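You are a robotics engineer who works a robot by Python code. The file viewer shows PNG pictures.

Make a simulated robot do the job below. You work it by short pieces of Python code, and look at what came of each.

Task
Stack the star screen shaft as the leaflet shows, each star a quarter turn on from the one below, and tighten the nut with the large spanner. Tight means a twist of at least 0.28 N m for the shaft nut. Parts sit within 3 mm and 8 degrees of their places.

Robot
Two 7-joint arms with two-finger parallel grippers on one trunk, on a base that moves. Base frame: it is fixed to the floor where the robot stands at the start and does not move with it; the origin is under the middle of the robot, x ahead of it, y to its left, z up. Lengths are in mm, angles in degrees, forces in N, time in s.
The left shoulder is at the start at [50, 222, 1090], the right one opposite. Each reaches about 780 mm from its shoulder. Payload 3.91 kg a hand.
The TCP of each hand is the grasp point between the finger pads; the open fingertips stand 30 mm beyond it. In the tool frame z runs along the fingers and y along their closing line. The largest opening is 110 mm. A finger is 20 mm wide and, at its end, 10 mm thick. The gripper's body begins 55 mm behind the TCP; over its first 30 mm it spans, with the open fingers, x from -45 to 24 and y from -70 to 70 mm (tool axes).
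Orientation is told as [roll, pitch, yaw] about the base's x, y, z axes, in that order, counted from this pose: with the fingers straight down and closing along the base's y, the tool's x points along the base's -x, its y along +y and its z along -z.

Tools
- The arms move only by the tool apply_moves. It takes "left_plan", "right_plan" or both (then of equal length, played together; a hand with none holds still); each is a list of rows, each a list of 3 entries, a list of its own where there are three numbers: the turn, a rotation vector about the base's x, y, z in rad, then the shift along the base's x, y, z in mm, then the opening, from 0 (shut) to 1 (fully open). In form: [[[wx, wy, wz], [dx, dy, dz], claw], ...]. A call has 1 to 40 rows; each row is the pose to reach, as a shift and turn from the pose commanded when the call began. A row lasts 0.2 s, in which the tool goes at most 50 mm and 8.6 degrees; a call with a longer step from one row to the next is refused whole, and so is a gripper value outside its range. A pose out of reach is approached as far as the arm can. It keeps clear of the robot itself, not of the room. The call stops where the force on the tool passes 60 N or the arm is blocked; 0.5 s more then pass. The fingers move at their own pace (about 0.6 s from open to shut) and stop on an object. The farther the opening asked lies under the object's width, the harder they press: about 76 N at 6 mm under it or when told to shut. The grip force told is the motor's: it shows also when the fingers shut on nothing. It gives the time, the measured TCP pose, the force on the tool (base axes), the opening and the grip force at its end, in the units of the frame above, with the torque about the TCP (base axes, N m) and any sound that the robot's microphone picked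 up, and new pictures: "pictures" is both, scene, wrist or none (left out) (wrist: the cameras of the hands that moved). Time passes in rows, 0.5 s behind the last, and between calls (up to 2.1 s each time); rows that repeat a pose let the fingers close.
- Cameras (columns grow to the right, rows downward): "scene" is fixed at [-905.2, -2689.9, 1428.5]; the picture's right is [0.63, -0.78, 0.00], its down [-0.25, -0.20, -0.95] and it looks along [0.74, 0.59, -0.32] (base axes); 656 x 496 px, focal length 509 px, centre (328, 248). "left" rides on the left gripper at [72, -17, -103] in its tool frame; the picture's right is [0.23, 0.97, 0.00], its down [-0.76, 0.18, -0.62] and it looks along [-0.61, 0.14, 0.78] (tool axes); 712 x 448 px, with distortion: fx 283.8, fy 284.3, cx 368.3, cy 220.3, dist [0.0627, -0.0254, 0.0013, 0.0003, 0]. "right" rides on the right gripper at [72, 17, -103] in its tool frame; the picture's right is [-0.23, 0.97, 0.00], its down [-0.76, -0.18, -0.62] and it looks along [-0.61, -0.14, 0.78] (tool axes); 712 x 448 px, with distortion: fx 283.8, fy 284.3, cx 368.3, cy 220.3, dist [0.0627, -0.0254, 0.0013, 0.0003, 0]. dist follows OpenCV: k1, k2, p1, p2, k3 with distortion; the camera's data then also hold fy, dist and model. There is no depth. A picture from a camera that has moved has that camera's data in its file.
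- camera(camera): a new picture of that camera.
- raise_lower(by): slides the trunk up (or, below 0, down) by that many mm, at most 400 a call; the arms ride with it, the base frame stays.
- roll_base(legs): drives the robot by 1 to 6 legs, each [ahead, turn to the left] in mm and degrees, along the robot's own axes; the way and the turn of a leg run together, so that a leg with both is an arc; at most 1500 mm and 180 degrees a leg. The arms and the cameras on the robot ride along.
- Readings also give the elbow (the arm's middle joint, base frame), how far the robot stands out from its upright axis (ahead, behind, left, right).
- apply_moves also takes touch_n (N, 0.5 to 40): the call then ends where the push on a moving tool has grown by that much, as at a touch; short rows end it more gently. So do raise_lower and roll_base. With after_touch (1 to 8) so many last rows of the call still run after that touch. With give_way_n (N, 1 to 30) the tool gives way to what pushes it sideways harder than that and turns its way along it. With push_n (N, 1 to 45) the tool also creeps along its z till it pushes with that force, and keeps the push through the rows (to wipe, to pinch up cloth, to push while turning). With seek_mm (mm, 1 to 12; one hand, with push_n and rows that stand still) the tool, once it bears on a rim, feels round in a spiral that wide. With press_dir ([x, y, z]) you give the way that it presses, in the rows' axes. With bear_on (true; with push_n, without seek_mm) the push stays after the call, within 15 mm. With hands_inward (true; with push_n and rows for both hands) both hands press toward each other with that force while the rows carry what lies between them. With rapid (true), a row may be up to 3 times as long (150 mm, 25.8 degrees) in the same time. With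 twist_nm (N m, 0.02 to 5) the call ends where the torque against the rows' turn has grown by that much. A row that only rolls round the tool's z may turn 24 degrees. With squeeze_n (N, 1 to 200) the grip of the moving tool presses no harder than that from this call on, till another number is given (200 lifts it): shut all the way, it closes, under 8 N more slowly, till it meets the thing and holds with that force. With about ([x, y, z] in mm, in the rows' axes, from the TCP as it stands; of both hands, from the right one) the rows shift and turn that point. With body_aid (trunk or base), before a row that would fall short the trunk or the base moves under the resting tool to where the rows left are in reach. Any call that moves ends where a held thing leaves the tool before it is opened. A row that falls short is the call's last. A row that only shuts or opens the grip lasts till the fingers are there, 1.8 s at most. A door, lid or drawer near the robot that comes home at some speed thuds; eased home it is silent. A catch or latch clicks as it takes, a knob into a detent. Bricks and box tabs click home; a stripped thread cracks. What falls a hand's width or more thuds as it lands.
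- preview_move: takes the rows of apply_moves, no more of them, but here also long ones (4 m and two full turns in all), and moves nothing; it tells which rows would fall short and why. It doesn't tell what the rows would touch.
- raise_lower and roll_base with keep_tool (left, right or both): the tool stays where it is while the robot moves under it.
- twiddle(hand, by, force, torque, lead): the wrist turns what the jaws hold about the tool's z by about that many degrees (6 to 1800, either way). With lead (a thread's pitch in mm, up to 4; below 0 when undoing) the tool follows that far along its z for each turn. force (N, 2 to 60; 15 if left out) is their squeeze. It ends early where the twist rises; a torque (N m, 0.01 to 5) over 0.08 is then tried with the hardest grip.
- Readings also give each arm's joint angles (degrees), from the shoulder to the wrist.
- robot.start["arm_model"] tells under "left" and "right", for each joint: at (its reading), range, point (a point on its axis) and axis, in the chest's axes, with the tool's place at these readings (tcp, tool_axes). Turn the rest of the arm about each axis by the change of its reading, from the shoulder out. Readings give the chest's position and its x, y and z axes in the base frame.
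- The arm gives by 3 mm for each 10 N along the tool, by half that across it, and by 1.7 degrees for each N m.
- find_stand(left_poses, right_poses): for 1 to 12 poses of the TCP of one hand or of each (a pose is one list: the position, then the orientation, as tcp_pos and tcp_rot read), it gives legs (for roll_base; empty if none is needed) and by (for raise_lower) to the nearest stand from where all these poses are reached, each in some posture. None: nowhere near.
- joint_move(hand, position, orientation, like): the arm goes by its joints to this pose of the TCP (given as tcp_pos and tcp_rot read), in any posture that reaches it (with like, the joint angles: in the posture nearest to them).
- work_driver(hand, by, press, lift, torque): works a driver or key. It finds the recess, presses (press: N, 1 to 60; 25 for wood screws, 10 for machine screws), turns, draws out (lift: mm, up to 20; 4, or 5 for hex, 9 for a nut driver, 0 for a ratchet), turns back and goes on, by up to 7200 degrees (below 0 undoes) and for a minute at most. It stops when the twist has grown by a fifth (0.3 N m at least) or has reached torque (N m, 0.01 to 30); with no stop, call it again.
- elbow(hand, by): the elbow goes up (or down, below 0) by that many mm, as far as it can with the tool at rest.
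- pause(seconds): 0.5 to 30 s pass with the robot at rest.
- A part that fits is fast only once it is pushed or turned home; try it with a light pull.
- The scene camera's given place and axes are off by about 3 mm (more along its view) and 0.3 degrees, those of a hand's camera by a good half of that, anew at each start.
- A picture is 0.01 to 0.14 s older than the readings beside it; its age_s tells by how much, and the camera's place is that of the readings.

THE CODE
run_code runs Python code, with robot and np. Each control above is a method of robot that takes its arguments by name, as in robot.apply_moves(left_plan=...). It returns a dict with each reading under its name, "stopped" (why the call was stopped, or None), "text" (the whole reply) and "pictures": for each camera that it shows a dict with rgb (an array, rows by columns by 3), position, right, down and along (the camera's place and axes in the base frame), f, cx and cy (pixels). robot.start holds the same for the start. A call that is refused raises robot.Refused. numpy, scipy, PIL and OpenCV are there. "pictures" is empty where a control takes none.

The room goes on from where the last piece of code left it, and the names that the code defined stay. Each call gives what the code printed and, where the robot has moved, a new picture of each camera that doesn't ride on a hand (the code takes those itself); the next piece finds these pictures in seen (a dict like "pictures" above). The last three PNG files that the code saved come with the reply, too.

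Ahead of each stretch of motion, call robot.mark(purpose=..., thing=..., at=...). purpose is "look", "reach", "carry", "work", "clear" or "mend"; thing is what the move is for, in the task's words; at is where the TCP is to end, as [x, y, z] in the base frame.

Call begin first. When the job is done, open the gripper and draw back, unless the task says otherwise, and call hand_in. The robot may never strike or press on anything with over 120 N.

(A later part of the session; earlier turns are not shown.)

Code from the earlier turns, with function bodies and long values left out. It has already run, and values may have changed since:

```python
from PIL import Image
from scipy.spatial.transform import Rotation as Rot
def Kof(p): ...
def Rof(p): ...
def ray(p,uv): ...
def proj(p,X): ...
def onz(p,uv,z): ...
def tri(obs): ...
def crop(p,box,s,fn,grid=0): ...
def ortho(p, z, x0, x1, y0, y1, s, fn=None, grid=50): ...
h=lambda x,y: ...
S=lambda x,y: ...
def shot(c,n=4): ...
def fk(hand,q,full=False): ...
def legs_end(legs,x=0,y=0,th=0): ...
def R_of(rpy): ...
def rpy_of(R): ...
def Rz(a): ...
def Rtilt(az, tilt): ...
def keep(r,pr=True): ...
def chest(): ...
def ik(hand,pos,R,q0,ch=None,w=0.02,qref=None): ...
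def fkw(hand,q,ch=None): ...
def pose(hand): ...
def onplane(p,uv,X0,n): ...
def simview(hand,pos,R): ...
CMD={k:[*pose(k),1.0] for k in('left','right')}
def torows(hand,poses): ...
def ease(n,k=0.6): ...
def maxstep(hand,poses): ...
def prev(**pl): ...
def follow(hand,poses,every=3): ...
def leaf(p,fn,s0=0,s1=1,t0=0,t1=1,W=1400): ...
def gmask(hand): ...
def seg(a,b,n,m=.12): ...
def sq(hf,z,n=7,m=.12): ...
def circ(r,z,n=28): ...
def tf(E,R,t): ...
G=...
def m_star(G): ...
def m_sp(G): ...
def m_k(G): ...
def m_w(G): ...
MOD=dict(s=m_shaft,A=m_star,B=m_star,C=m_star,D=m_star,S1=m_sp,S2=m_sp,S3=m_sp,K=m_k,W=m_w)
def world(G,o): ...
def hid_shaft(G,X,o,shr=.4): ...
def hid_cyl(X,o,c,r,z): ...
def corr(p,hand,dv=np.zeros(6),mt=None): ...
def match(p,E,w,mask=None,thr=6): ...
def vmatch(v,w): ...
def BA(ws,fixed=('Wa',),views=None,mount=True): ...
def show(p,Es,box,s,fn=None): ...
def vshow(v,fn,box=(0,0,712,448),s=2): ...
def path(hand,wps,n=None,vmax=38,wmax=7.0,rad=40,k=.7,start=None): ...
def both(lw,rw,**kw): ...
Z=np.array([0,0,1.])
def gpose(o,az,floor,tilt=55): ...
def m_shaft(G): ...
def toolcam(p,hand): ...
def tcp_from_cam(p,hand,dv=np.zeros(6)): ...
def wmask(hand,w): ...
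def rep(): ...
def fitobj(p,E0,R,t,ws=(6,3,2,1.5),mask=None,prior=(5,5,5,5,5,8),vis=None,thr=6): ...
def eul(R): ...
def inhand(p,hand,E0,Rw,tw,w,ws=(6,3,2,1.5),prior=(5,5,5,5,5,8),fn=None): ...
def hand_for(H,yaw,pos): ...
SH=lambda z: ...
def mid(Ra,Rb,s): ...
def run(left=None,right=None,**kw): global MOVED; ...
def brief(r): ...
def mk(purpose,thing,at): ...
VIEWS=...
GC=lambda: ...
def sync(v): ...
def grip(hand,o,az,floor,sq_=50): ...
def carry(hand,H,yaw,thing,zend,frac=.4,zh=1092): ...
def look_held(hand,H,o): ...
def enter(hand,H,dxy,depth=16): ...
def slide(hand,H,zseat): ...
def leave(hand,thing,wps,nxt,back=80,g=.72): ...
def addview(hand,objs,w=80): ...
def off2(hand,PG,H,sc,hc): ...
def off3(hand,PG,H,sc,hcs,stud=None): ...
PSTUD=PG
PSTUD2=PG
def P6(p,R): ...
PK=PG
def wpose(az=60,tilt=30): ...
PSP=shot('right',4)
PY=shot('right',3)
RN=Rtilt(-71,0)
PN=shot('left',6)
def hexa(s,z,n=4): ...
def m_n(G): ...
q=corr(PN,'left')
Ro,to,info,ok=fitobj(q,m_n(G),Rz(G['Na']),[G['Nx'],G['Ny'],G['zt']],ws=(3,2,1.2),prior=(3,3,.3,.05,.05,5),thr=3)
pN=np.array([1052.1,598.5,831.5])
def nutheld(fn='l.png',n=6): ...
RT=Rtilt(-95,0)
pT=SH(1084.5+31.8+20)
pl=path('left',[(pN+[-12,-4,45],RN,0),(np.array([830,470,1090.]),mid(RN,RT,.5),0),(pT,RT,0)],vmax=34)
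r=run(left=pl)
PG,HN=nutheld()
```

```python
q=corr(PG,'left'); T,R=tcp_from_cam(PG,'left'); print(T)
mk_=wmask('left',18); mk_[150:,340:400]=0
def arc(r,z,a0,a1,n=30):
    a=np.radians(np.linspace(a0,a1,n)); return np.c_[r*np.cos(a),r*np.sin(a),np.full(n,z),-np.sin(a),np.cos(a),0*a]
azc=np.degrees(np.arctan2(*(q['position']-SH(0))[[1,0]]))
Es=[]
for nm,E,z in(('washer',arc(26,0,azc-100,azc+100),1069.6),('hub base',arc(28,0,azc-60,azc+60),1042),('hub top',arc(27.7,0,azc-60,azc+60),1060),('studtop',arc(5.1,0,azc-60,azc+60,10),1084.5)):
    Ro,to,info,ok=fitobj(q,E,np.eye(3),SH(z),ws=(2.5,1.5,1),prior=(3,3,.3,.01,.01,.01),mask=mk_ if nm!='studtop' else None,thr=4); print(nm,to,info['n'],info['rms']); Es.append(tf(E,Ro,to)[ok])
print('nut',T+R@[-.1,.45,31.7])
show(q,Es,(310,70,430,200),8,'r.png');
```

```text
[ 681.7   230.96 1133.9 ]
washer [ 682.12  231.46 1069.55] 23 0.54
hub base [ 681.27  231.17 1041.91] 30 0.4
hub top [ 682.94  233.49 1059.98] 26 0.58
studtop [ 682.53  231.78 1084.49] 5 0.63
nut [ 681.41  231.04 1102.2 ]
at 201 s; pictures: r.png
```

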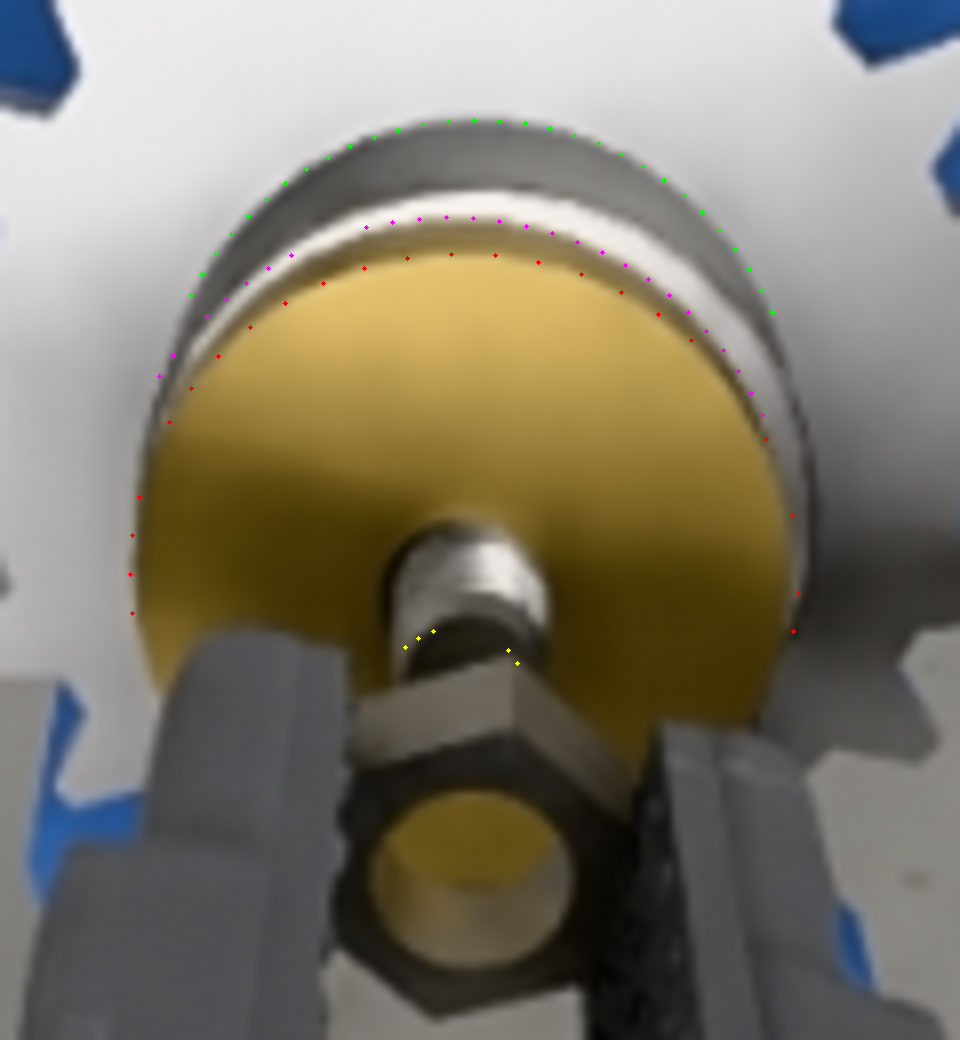

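```python
p,R,_=CMD['left']; c=p+R@[0,0,31.7]; R=Rot.from_rotvec(np.radians([0.03,.2,0])).as_matrix()@R; pc=c+[.1,.9,0]-R@[0,0,31.7]
r=run(left=[(pc-x*Z,R,0) for x in (5,10,14,16,17.5,19,20,21,22,23,24,25,26,27)],touch_n=3)
print('nut bottom',pose('left')[0][2]-31.7)
PG,HN=nutheld(); print(tcp_from_cam(PG,'left')[0])
```

```text
stopped: stopped in row 13 (left hand): the force on the tool changed by as much as was asked; the commanded pose now lies on the row's line, as far along as the tool got | time: 204.3 | L tcp_pos: [683.2, 233.7, 1112.4] | L tcp_rot: [0.4, 0.2, 85.3] | L force: [-0.4, -1.1, -0.8] | L torque: [-0.01, 0.0, 0.03] | L gripper_width: 18.2 | L grasp_force: 21.3 | L joint angles: [129.1, 33.9, -86.5, 114.9, -49.2, 97.9, 8.8] | L elbow: [734.1, 514.3, 1249.1] | stops so far: 1
  cmd [ 682.44  233.64 1112.4 ] err left [0.76 0.06 0.  ] [-0.19  0.22  0.3 ]
nut bottom 1080.7
nut in tool [-0.68  0.96 31.71] {'x': array([-0.68,  0.96, -0.09, -1.41, -2.39,  0.99]), 'sd': array([0.35, 0.31, 0.39, 1.5 , 1.1 , 1.65]), 'n': 28, 'rms': 0.56}
[ 682.11  233.24 1111.74]
at 204 s; pictures: scene, l.png
```

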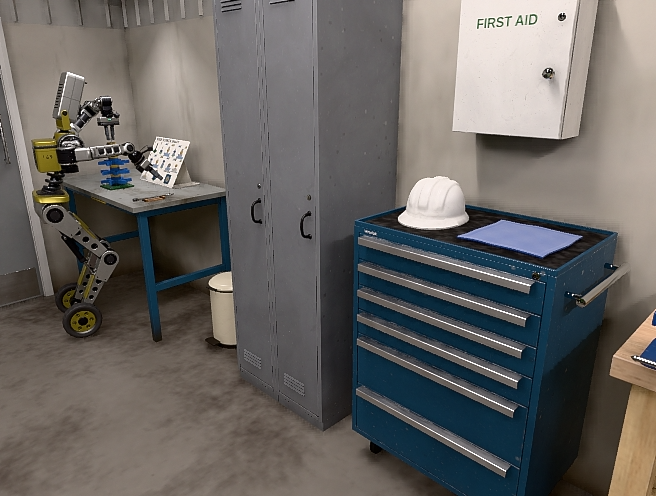

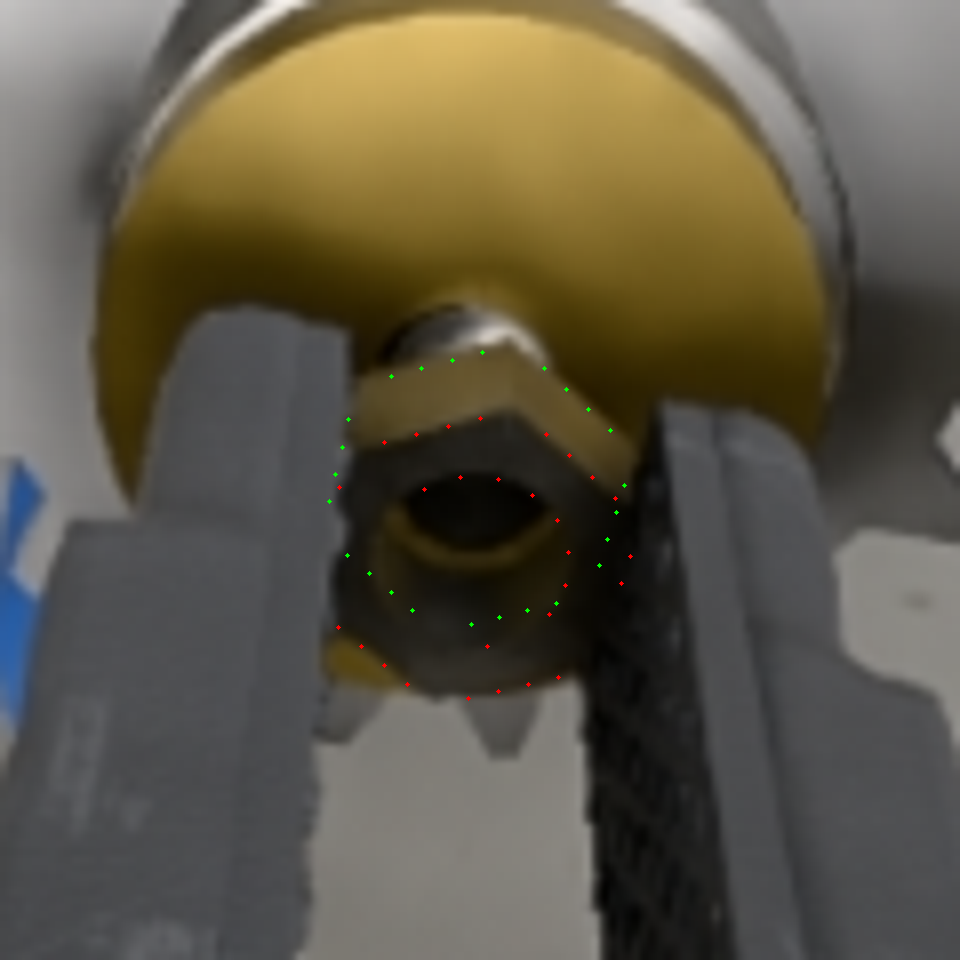

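```python
q=corr(PK,'right')
hc=onz(q,[(329.3,175.7),(382.7,147.6),(411,197),(353.4,226.5)],1059.6).mean(0)
sc=onz(q,[(332.5,177.3),(381.8,151),(407,197),(355.2,223.7)],1059).mean(0); print(hc,sc)
for z in(1079,1081,1083,1085): print(onz(q,(358.2,163.4),z))
q=corr(PSTUD2,'left'); a=onz(q,[h(663,312),h(755,230),h(853,321),h(766,409)],1058.5); print(a.mean(0),np.linalg.norm(a[0]-a[2])/2**.5)
for z in(1079,1081,1083,1085): print(onz(q,h(792,246),z))
p_=dict(PG); p_['rgb']=(255*(PG['rgb']/255.)**.5).astype(np.uint8); crop(p_,(340,140,400,205),15,'l.png',5)
crop(PSTUD,(380,0,520,130),7,'r.png',10)
print(robot.pause(seconds=.5)['text'])
```

```text
[ 681.88  232.51 1059.6 ] [ 681.78  232.45 1059.  ]
[ 682.32  234.83 1079.  ]
[ 682.15  233.67 1081.  ]
[ 681.98  232.51 1083.  ]
[ 681.81  231.34 1085.  ]
[ 681.1   232.65 1058.5 ] 28.011249499691914
[ 681.94  230.15 1079.  ]
[ 681.6   231.66 1081.  ]
[ 681.26  233.18 1083.  ]
[ 680.92  234.69 1085.  ]
time: 204.8
left_tcp_pos: [683.2, 233.7, 1112.5]
left_tcp_rot: [0.4, 0.2, 85.2]
left_force: [0.9, -0.9, 0.0]
left_mean force: [-0.27, -0.79, -0.93]
left_torque: [0.04, 0.01, 0.0]
left_gripper_width: 18.2
left_grasp_force: 21.7
left_joint angles: [129.1, 33.9, -86.5, 114.9, -49.2, 98.0, 8.8]
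left_elbow: [734.1, 514.3, 1249.1]
right_tcp_pos: [608.1, -313.4, 949.1]
right_tcp_rot: [0.1, 42.0, 161.6]
right_force: [-0.1, -0.2, -0.7]
right_mean force: [-0.42, -0.09, 0.05]
right_torque: [0.01, 0.03, -0.02]
right_gripper_width: 72.8
right_grasp_force: 0.1
right_joint angles: [88.9, 107.1, -88.3, 123.3, -103.5, 50.3, 21.2]
right_elbow: [202.0, -241.4, 1084.9]
trunk travel left (down, up): [-328.0, 155.0]
robot x, y, heading: [379.6, 241.4, -18.3]
stands out: [419.0, 293.0, 430.0, 568.0]
chest position: [379.9, 240.1, 1086.8]
chest axes: [[0.9485, -0.3169, -0.0001], [0.3169, 0.9485, 0.0001], [0.0, -0.0001, 1.0]]
stops so far: 1
at 205 s; pictures: scene, l.png, r.png
```

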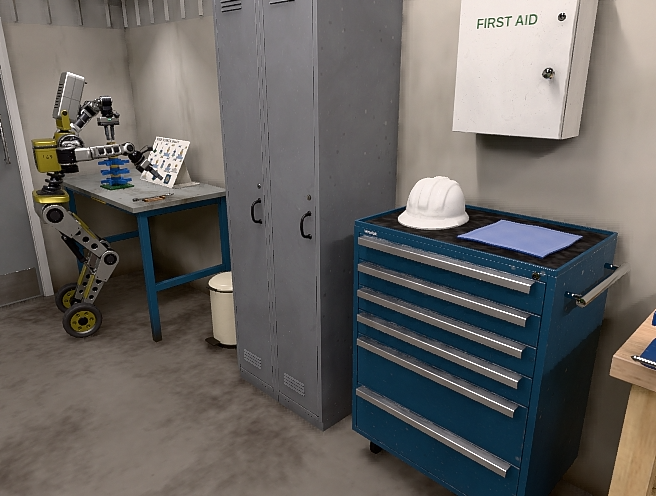

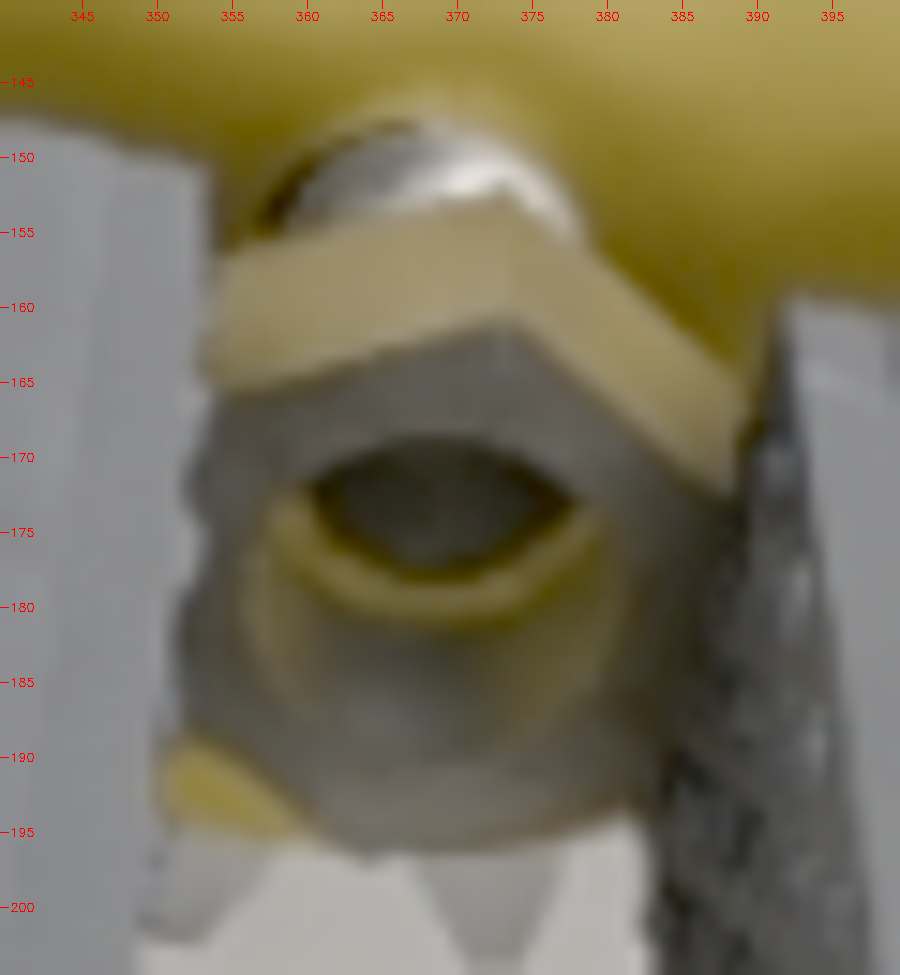

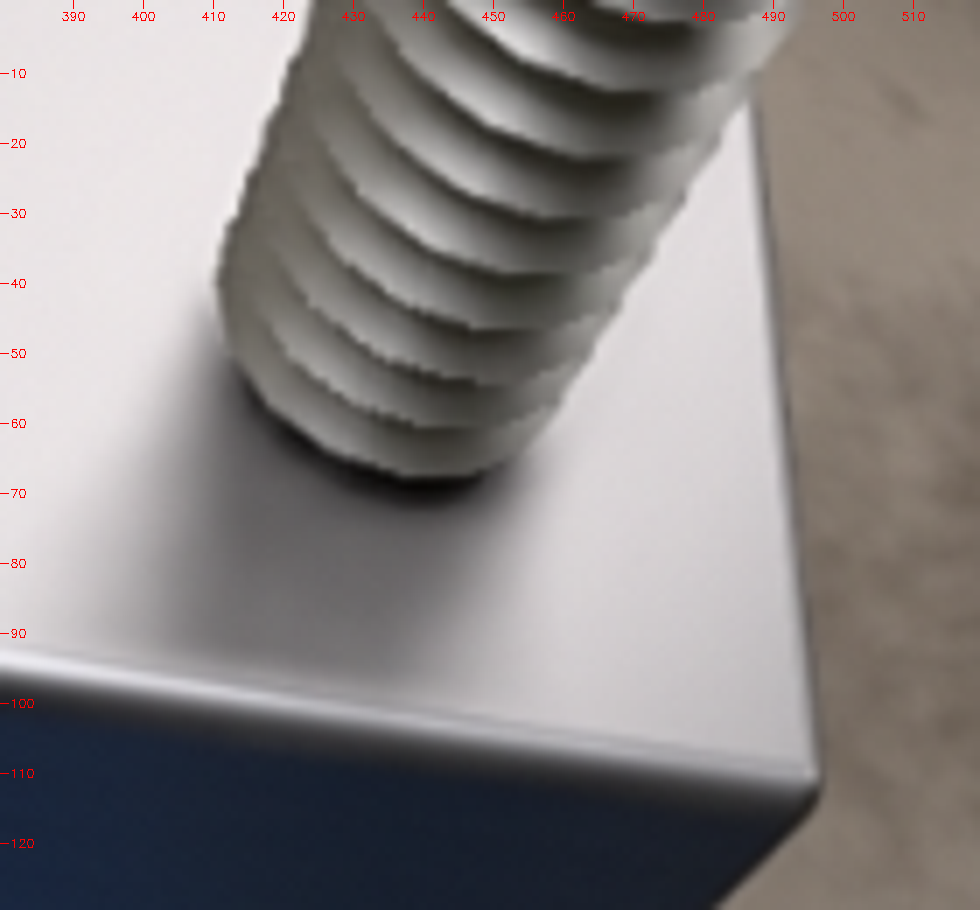

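```python
q=corr(PSTUD,'left'); o=q['position']; D=np.linalg.norm((o-SH(0))[:2])-6
zs=[]
for u in [(441,60.5),(447,53.8),(452,46.7),(456,38.7),(460,30.7),(465,22),(470,12.5)]:
    v=ray(q,u); zs.append(o[2]+v[2]*D/np.linalg.norm(v[:2]))
print('pitch',np.diff(zs))
mk('work','shaft nut',SH(1101))
p,R,_=CMD['left']; p=p+[0,-.2,0]
r=run(left=[(p,R,0)]+[(p,Rz(-a)@R,0) for a in (8,20,34,48,62,76,90)],push_n=4)
print(r['text']); PG,HN=nutheld()
```

```text
pitch [1.96 1.81 1.76 1.65 1.75 1.75]
stopped: None | time: 206.8 | L tcp_pos: [682.6, 233.7, 1107.5] | L tcp_rot: [0.1, -0.1, -5.3] | L force: [-0.4, -2.8, 2.4] | L torque: [-0.05, 0.07, 0.02] | L gripper_width: 18.2 | L grasp_force: 22.2 | L joint angles: [111.0, 30.5, -67.3, 116.1, -57.3, 109.8, -71.7] | L elbow: [773.5, 484.7, 1187.2] | stops so far: 1
  cmd [ 682.6  233.7 1107.5] err left [0. 0. 0.] [-0.11 -0.08 -0.3 ]
time: 206.8
left_tcp_pos: [682.6, 233.7, 1107.5]
left_tcp_rot: [0.1, -0.1, -5.3]
left_force: [-0.4, -2.8, 2.4]
left_torque: [-0.05, 0.07, 0.02]
left_gripper_width: 18.2
left_grasp_force: 22.2
left_joint angles: [111.0, 30.5, -67.3, 116.1, -57.3, 109.8, -71.7]
left_elbow: [773.5, 484.7, 1187.2]
right_tcp_pos: [608.0, -313.6, 948.8]
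right_tcp_rot: [0.1, 42.0, 161.6]
right_force: [-0.2, -0.5, 0.2]
right_torque: [-0.01, 0.0, 0.0]
right_gripper_width: 72.8
right_grasp_force: 0.0
right_joint angles: [88.9, 107.1, -88.3, 123.3, -103.5, 50.3, 21.2]
right_elbow: [202.0, -241.4, 1084.9]
left joints allow a turn about the tool's z of: [100.0, -280.0]
trunk travel left (down, up): [-328.0, 155.0]
robot x, y, heading: [379.6, 241.4, -18.3]
stands out: [419.0, 293.0, 423.0, 568.0]
chest position: [379.8, 239.7, 1086.8]
chest axes: [[0.9485, -0.3169, -0.0001], [0.3169, 0.9485, 0.0005], [-0.0001, -0.0005, 1.0]]
stops so far: 1
nut in tool [-0.31  0.51 31.72] {'x': array([-0.31,  0.51, -0.08,  0.29, -1.35, -0.74]), 'sd': array([0.33, 0.25, 0.39, 1.44, 1.09, 1.9 ]), 'n': 38, 'rms': 0.42}
at 207 s; pictures: scene, l.png
```

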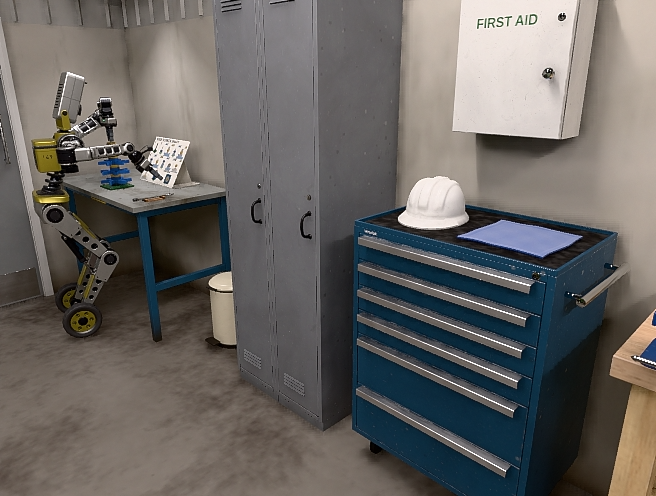

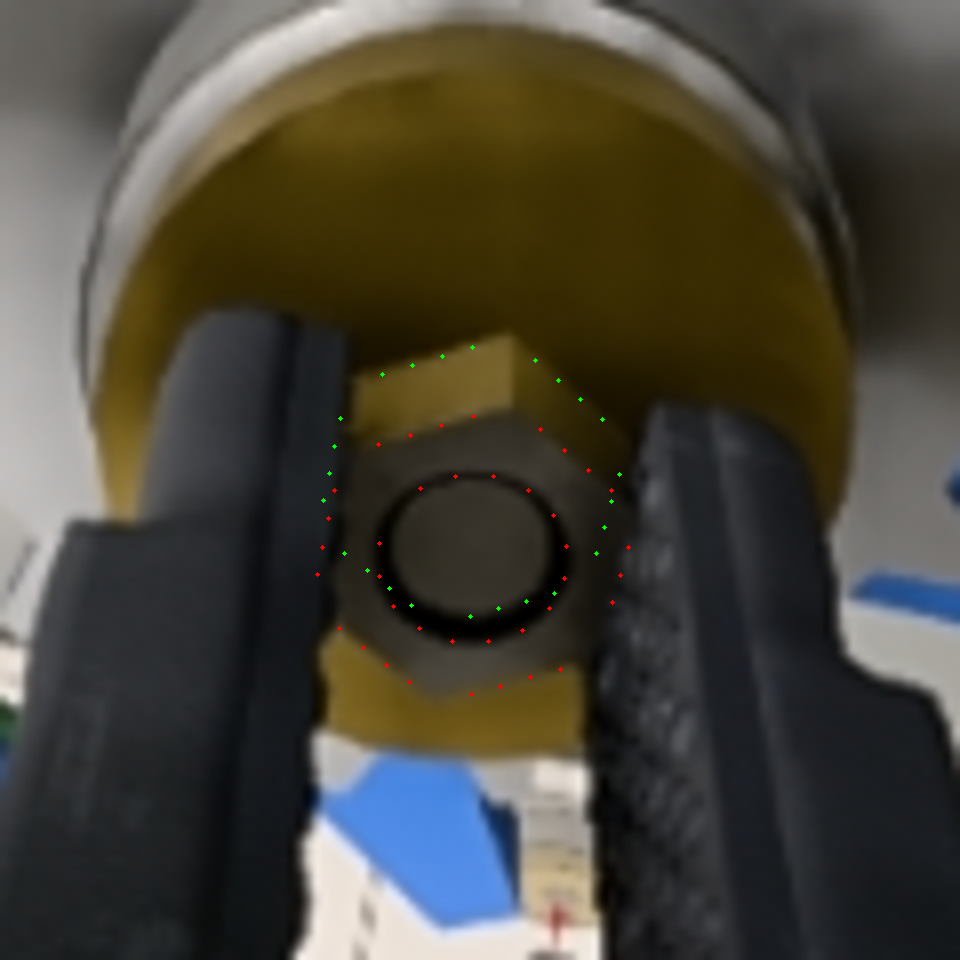

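```python
r=robot.twiddle(hand='left',by=1440,force=15,lead=1.75); keep(r)
CMD['left']=[*pose('left'),r['left_gripper_width']/110]
PG=shot('left',6); crop(PG,(280,90,460,240),7,'l.png',10)
```

```text
time: 276.4
left_tcp_pos: [683.0, 233.2, 1099.2]
left_tcp_rot: [0.3, -0.4, 51.7]
left_force: [-0.5, 1.0, 0.0]
left_mean force: [0.03, 0.13, 0.39]
left_torque: [-0.01, 0.0, 0.01]
left_gripper_width: 29.3
left_grasp_force: 0.0
left_joint angles: [114.7, 31.6, -72.8, 116.7, -56.3, 106.0, -16.7]
left_elbow: [769.0, 493.4, 1203.2]
right_tcp_pos: [608.1, -313.3, 949.1]
right_tcp_rot: [0.1, 42.0, 161.6]
right_force: [-0.2, -0.2, 0.1]
right_mean force: [-0.09, 0.04, 0.05]
right_torque: [0.01, -0.01, -0.01]
right_gripper_width: 72.8
right_grasp_force: 0.1
right_joint angles: [88.9, 107.1, -88.3, 123.3, -103.5, 50.3, 21.2]
right_elbow: [202.0, -241.4, 1084.9]
trunk travel left (down, up): [-328.0, 155.0]
robot x, y, heading: [379.6, 241.4, -18.3]
stands out: [418.0, 293.0, 426.0, 568.0]
chest position: [379.9, 240.1, 1086.8]
chest axes: [[0.9485, -0.3169, 0.0], [0.3169, 0.9485, 0.0], [0.0, 0.0, 1.0]]
stops so far: 1
fingers rolled: 1309.0
strokes: 13
stopped: it turns too hard, or the strokes slip, at about 0.26 N m
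at 276 s; pictures: scene, l.png
```

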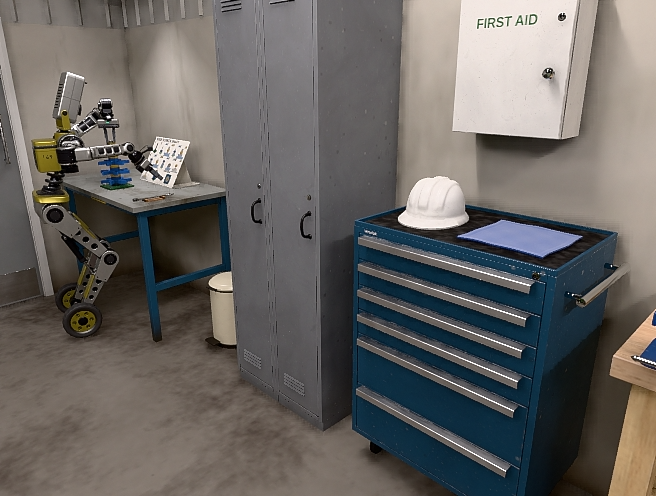

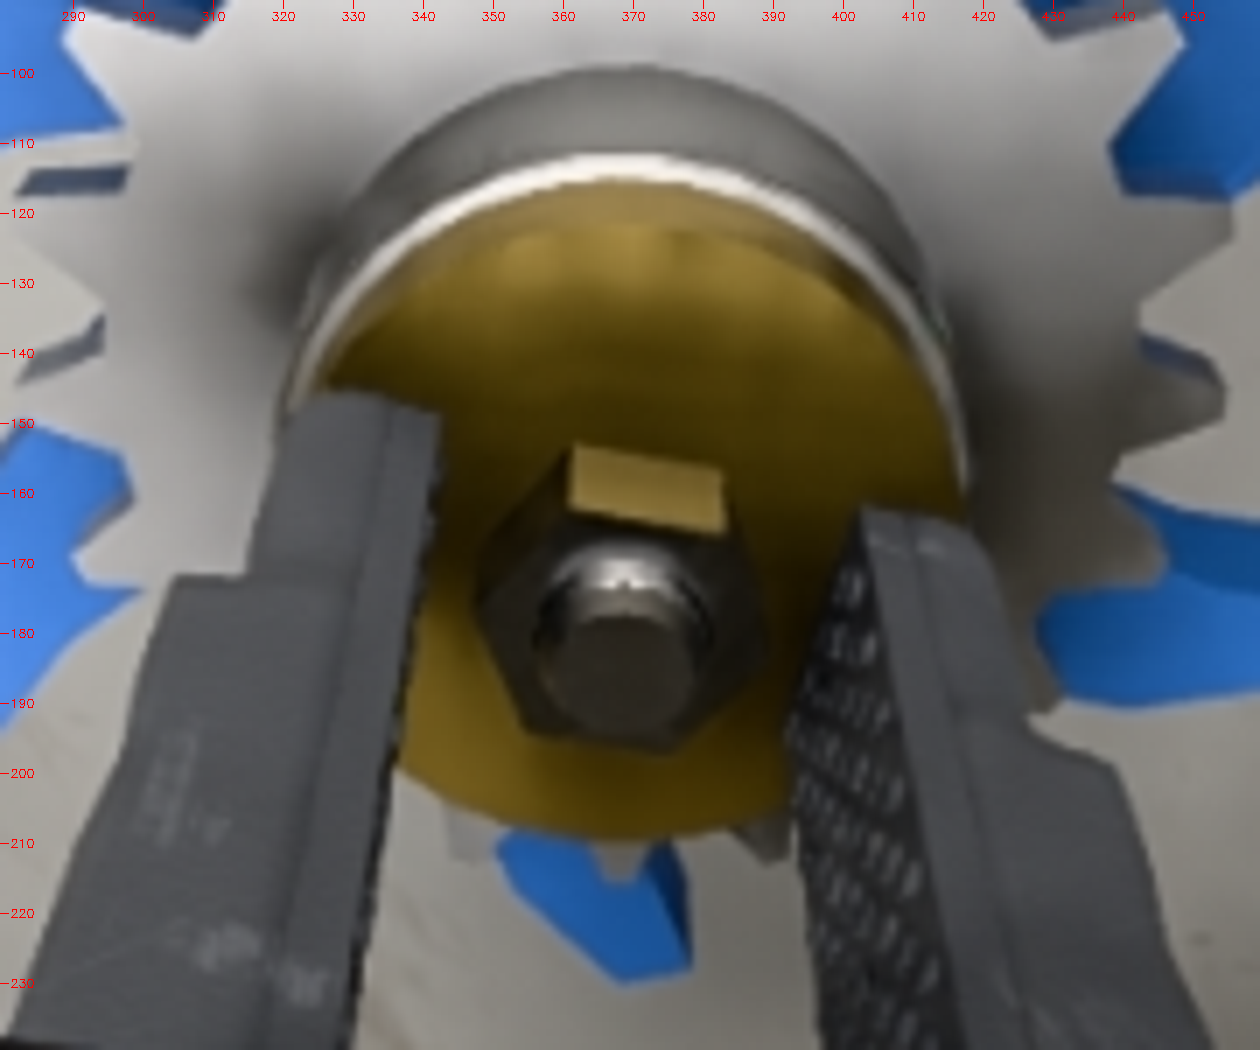

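```python
PNUT=PG; q=corr(PG,'left'); T,R=tcp_from_cam(PG,'left'); print(T)
azc=np.degrees(np.arctan2(*(q['position']-SH(0))[[1,0]]))
E=np.vstack([arc(26,0,azc-55,azc+55,16),arc(26,0,azc+150,azc+210,10),arc(28,-27.3,azc-50,azc+50,16)])
Ro,tw,info,ok=fitobj(q,E,np.eye(3),SH(1069.3),ws=(2.5,1.5,1),prior=(3,3,2,.01,.01,.01),thr=3); print('washer',tw,info); E1=tf(E,Ro,tw)[ok]
cs=[(361,162.3),(383.3,165.8),(389.3,183),(375.5,197.3),(354.5,194.3),(347.5,177.3)]
for z in(tw[2]+9,tw[2]+10,tw[2]+11):
    a=onz(q,cs,z); c=a.mean(0); d=a-c; print(c,np.linalg.norm(d,axis=1).round(1),np.degrees(np.arctan2(d[:,1],d[:,0]))%60)
b=onz(q,[(361.6,153),(382.7,156.6)],tw[2]); print('bottom corners',b,'top',onz(q,cs[:2],tw[2]+10))
show(q,[E1],(280,90,460,240),7,'l.png')
qa,qb=corr(PSP,'right'),corr(PY,'right')
Image.fromarray(np.vstack([np.hstack([ortho(q_,z,650,750,-295,-220,5.5,None,10) for z in (815,820,825)]) for q_ in(qa,qb)])).save('r.png')
```

```text
[ 681.52  231.67 1098.23]
washer [ 681.03  231.75 1068.24] {'x': array([-1.2 , -1.  , -1.06, -0.  ,  0.  , -0.  ]), 'sd': array([0.1 , 0.1 , 0.25, 0.01, 0.01, 0.01]), 'n': 36, 'rms': 0.26}
[ 681.23  232.3  1077.24] [10.8 11.  10.7 11.  11.2 10.7] [24.67 23.73 26.89 24.77 23.72 25.12]
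[ 680.97  231.75 1078.24] [10.7 10.9 10.6 10.9 11.1 10.6] [24.67 23.73 26.89 24.77 23.72 25.12]
[ 680.72  231.2  1079.24] [10.6 10.8 10.6 10.8 11.  10.6] [24.67 23.73 26.89 24.77 23.72 25.12]
bottom corners [[ 679.9   221.2  1068.24]
 [ 670.99  227.56 1068.24]] top [[ 679.98  221.11 1078.24]
 [ 671.01  227.37 1078.24]]
at 276 s; pictures: l.png, r.png
```

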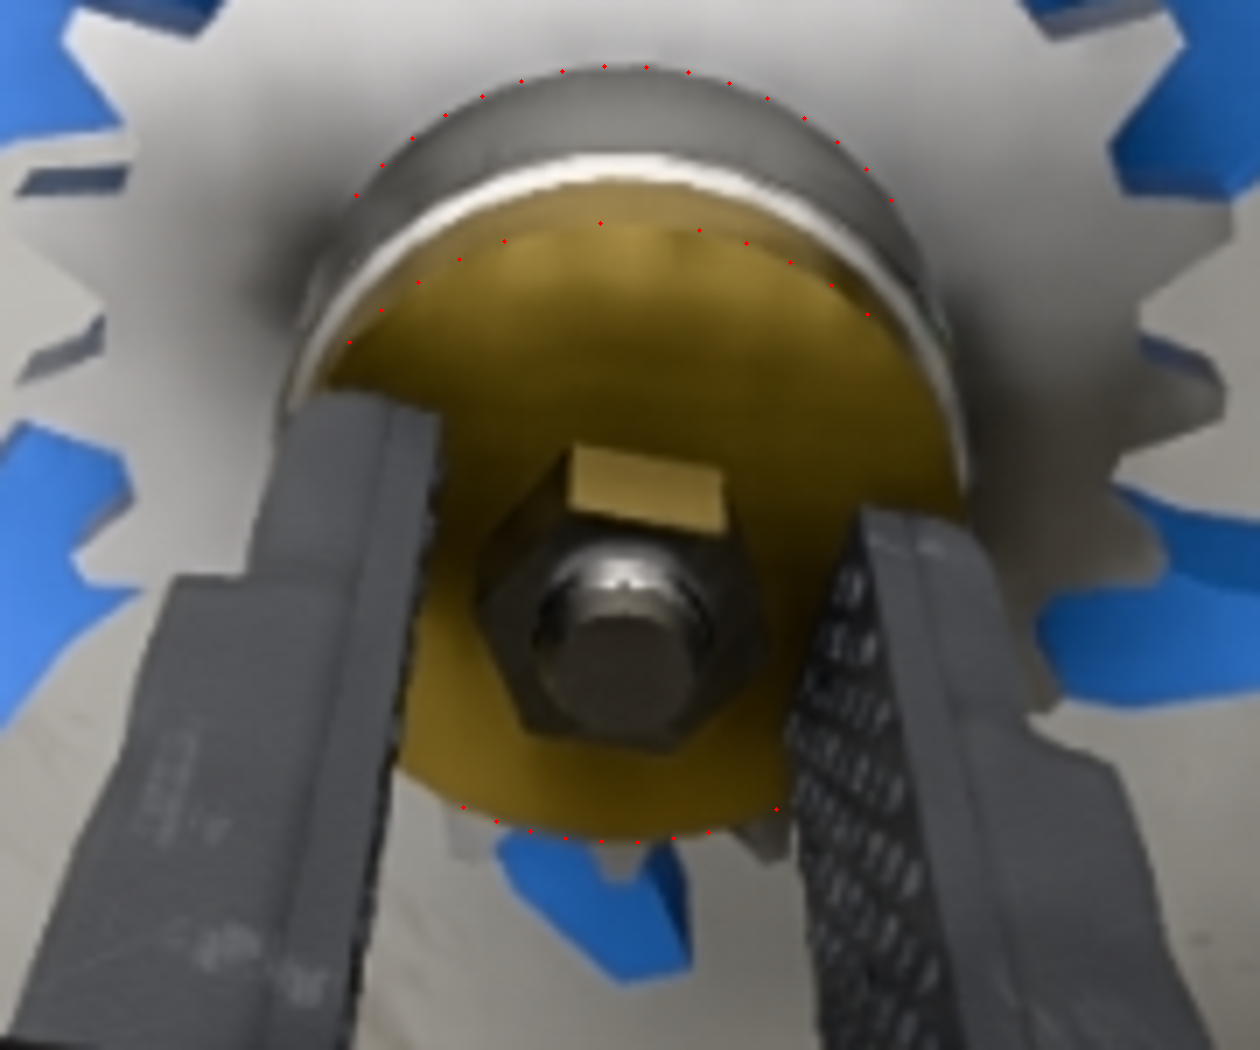

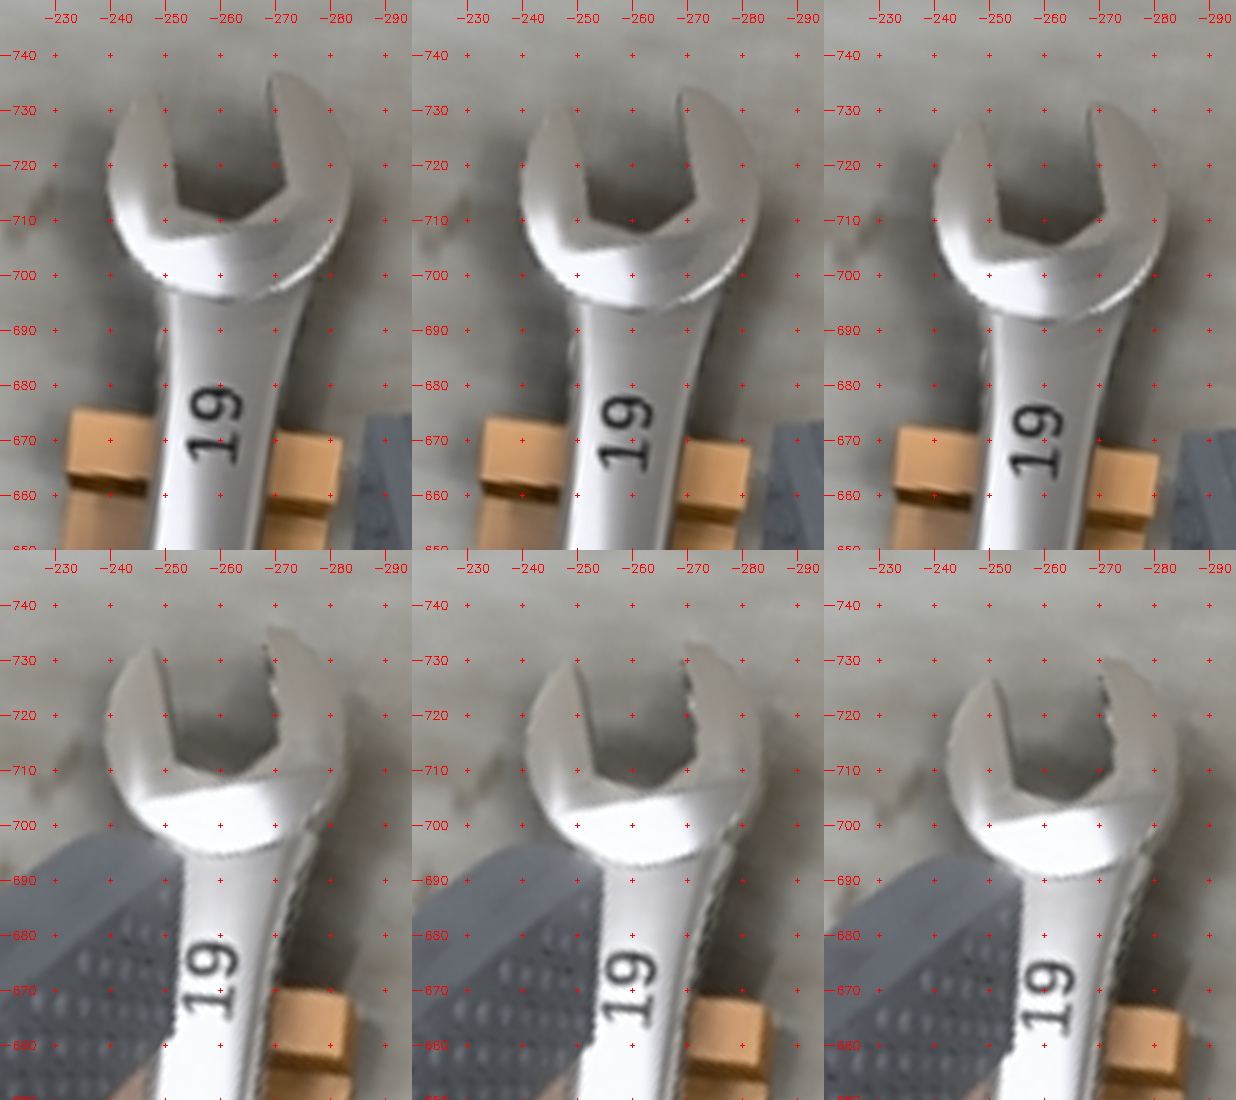

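```python
SA=-5.9; RSP=Rtilt(SA,40); gp=np.array([640,-254.8,806.]); pSP=gp-RSP@[-10,0,30]; print(pSP)
pl0,Rl0,gl=CMD['left']; RV=Rtilt(-105,35); pV=SH(1140)-62*Rz(-105)[:,0]
pl=both([(pl0+28*Z,Rl0,.4),(pV,RV,1)],[(pSP+35*Z,RSP,.36)],vmax=22,wmax=5,rad=12)
r=prev(**pl); follow('right',pl['right']); follow('left',pl['left']); assert 'every row' in r['text']
mk('reach','large spanner',pSP); r=run(**pl)
PV=shot('left',6); PSP2=shot('right',6); crop(PV,(0,0,712,448),2,'l.png',50); crop(PSP2,(250,0,510,270),4,'r.png',10)
```

```text
[ 628.44 -253.61  835.41]
preview: every row is in reach [array([10.6,  4.7]), array([9.7, 1.2])]
right 3 [ 611. -305.  938.] [  88.  107.  -90.  124. -104.   48.   21.] 0.0 [ 203. -241. 1089.]
right 6 [ 616. -289.  917.] [  87.  106.  -93.  125. -106.   45.   20.] 0.0 [ 208. -244. 1090.]
right 9 [ 622. -272.  895.] [  85.  104.  -96.  125. -109.   41.   20.] 0.0 [ 216. -249. 1090.]
right 12 [ 627. -258.  877.] [  83.  102.  -98.  126. -111.   38.   21.] 0.0 [ 224. -253. 1089.]
right 14 [ 628. -254.  870.] [  83.  101.  -99.  126. -112.   37.   21.] 0.0 [ 228. -255. 1088.]
left 3 [ 683.  235. 1126.] [117.  31. -71. 113. -54. 108. -18.] 0.0 [ 761.  493. 1213.]
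left 6 [ 688.  252. 1131.] [115.  41. -68. 116. -52. 103. -15.] 0.0 [ 756.  539. 1193.]
left 9 [ 693.  271. 1135.] [111.  52. -64. 120. -50.  95. -14.] 0.0 [ 740.  589. 1167.]
left 12 [ 697.  287. 1139.] [108.  61. -62. 123. -47.  89. -13.] 0.0 [ 718.  627. 1146.]
left 14 [ 698.  293. 1140.] [107.  64. -61. 124. -46.  87. -13.] 0.0 [ 708.  640. 1139.]
stopped: None | time: 279.7 | L tcp_pos: [697.2, 291.6, 1140.1] | L tcp_rot: [0.2, 34.7, 75.2] | L force: [0.7, 0.4, -0.4] | L torque: [0.01, 0.01, 0.0] | L gripper_width: 110.1 | L grasp_force: 0.0 | L joint angles: [113.1, 65.0, -67.0, 123.6, -44.6, 85.2, -14.1] | L elbow: [701.9, 643.8, 1149.7] | R tcp_pos: [627.9, -251.4, 869.2] | R tcp_rot: [-0.2, 40.1, 174.0] | R force: [0.1, 0.1, 0.9] | R torque: [0.0, 0.0, 0.0] | R gripper_width: 39.1 | R grasp_force: 0.0 | R joint angles: [81.3, 101.3, -98.1, 126.0, -112.4, 36.9, 21.2] | R elbow: [224.8, -252.1, 1089.2] | stops so far: 1
  cmd [ 698.27  292.64 1140.  ] err left [-1.07 -1.04  0.1 ] [0.33 0.08 0.09]
  cmd [ 628.44 -253.61  870.41] err right [-0.54  2.21 -1.21] [ 0.14 -0.12  0.03]
at 280 s; pictures: scene, l.png, r.png
```

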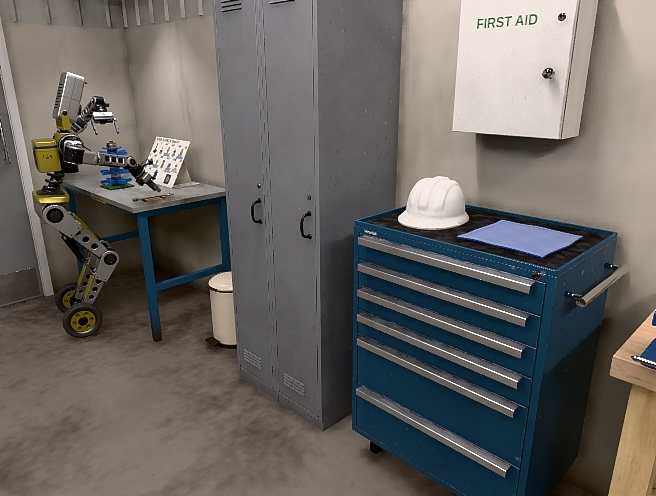

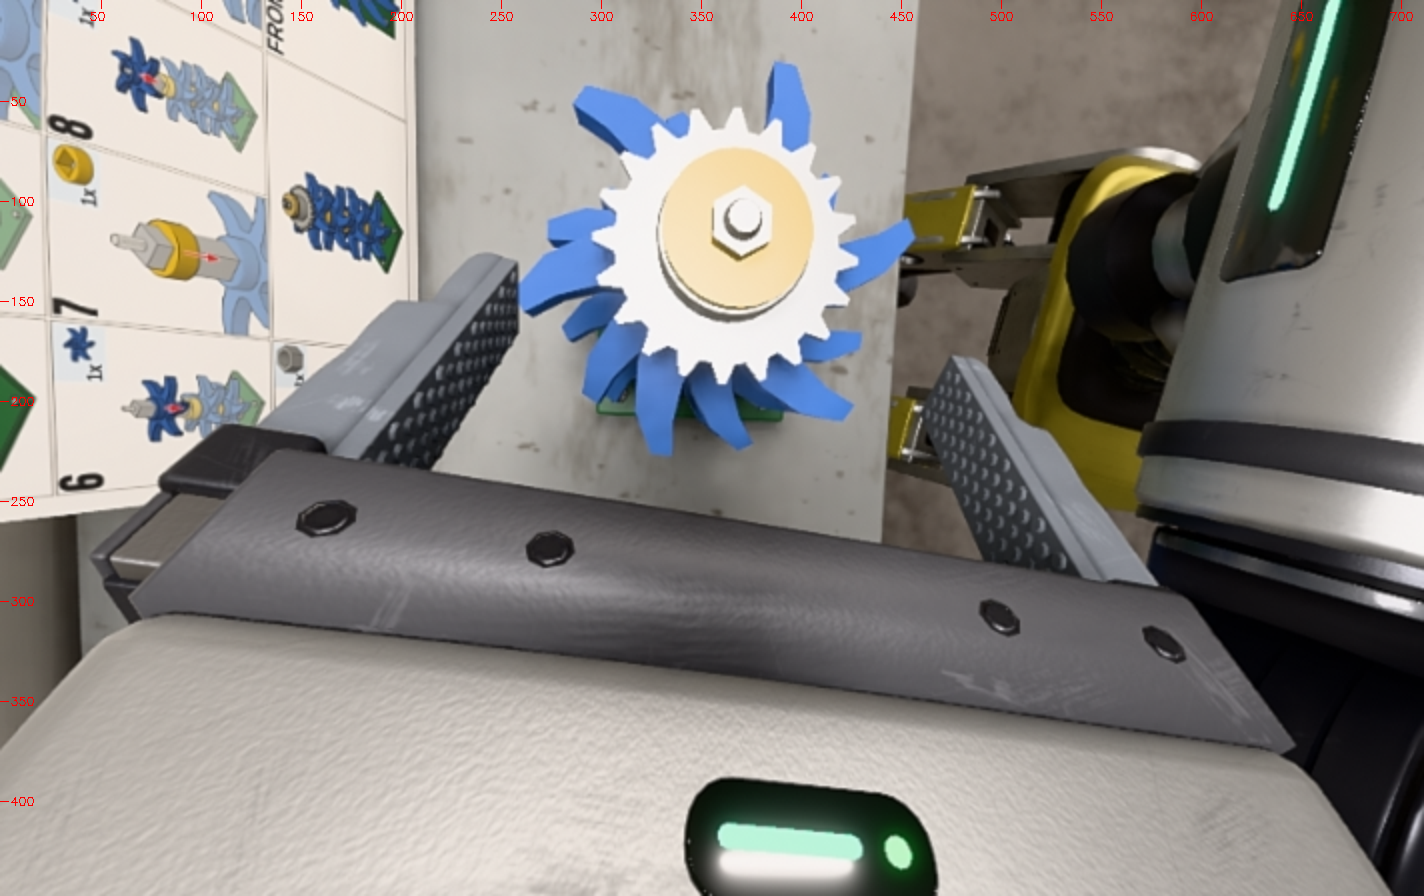

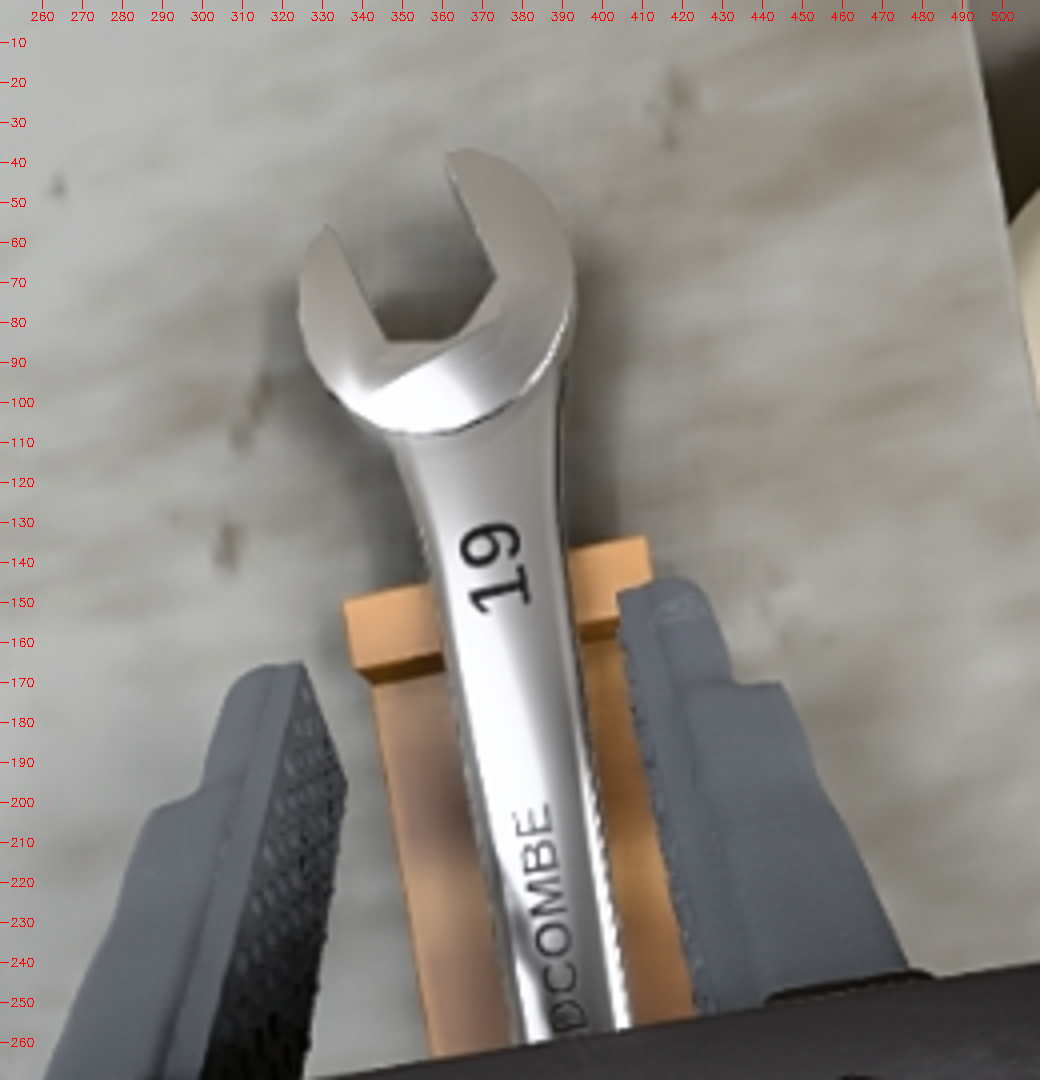

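```python
crop(PSP,(355,65,455,185),8,'l.png',10); crop(PY,(255,115,375,235),8,'r.png',10)
vS2=[v for v in VIEWS if v['objs'][:2]==['S2','K']][0]; crop(vS2['p'],(600,175,712,345),6,'s.png',10)
```

```text
at 280 s; pictures: l.png, r.png, s.png
```

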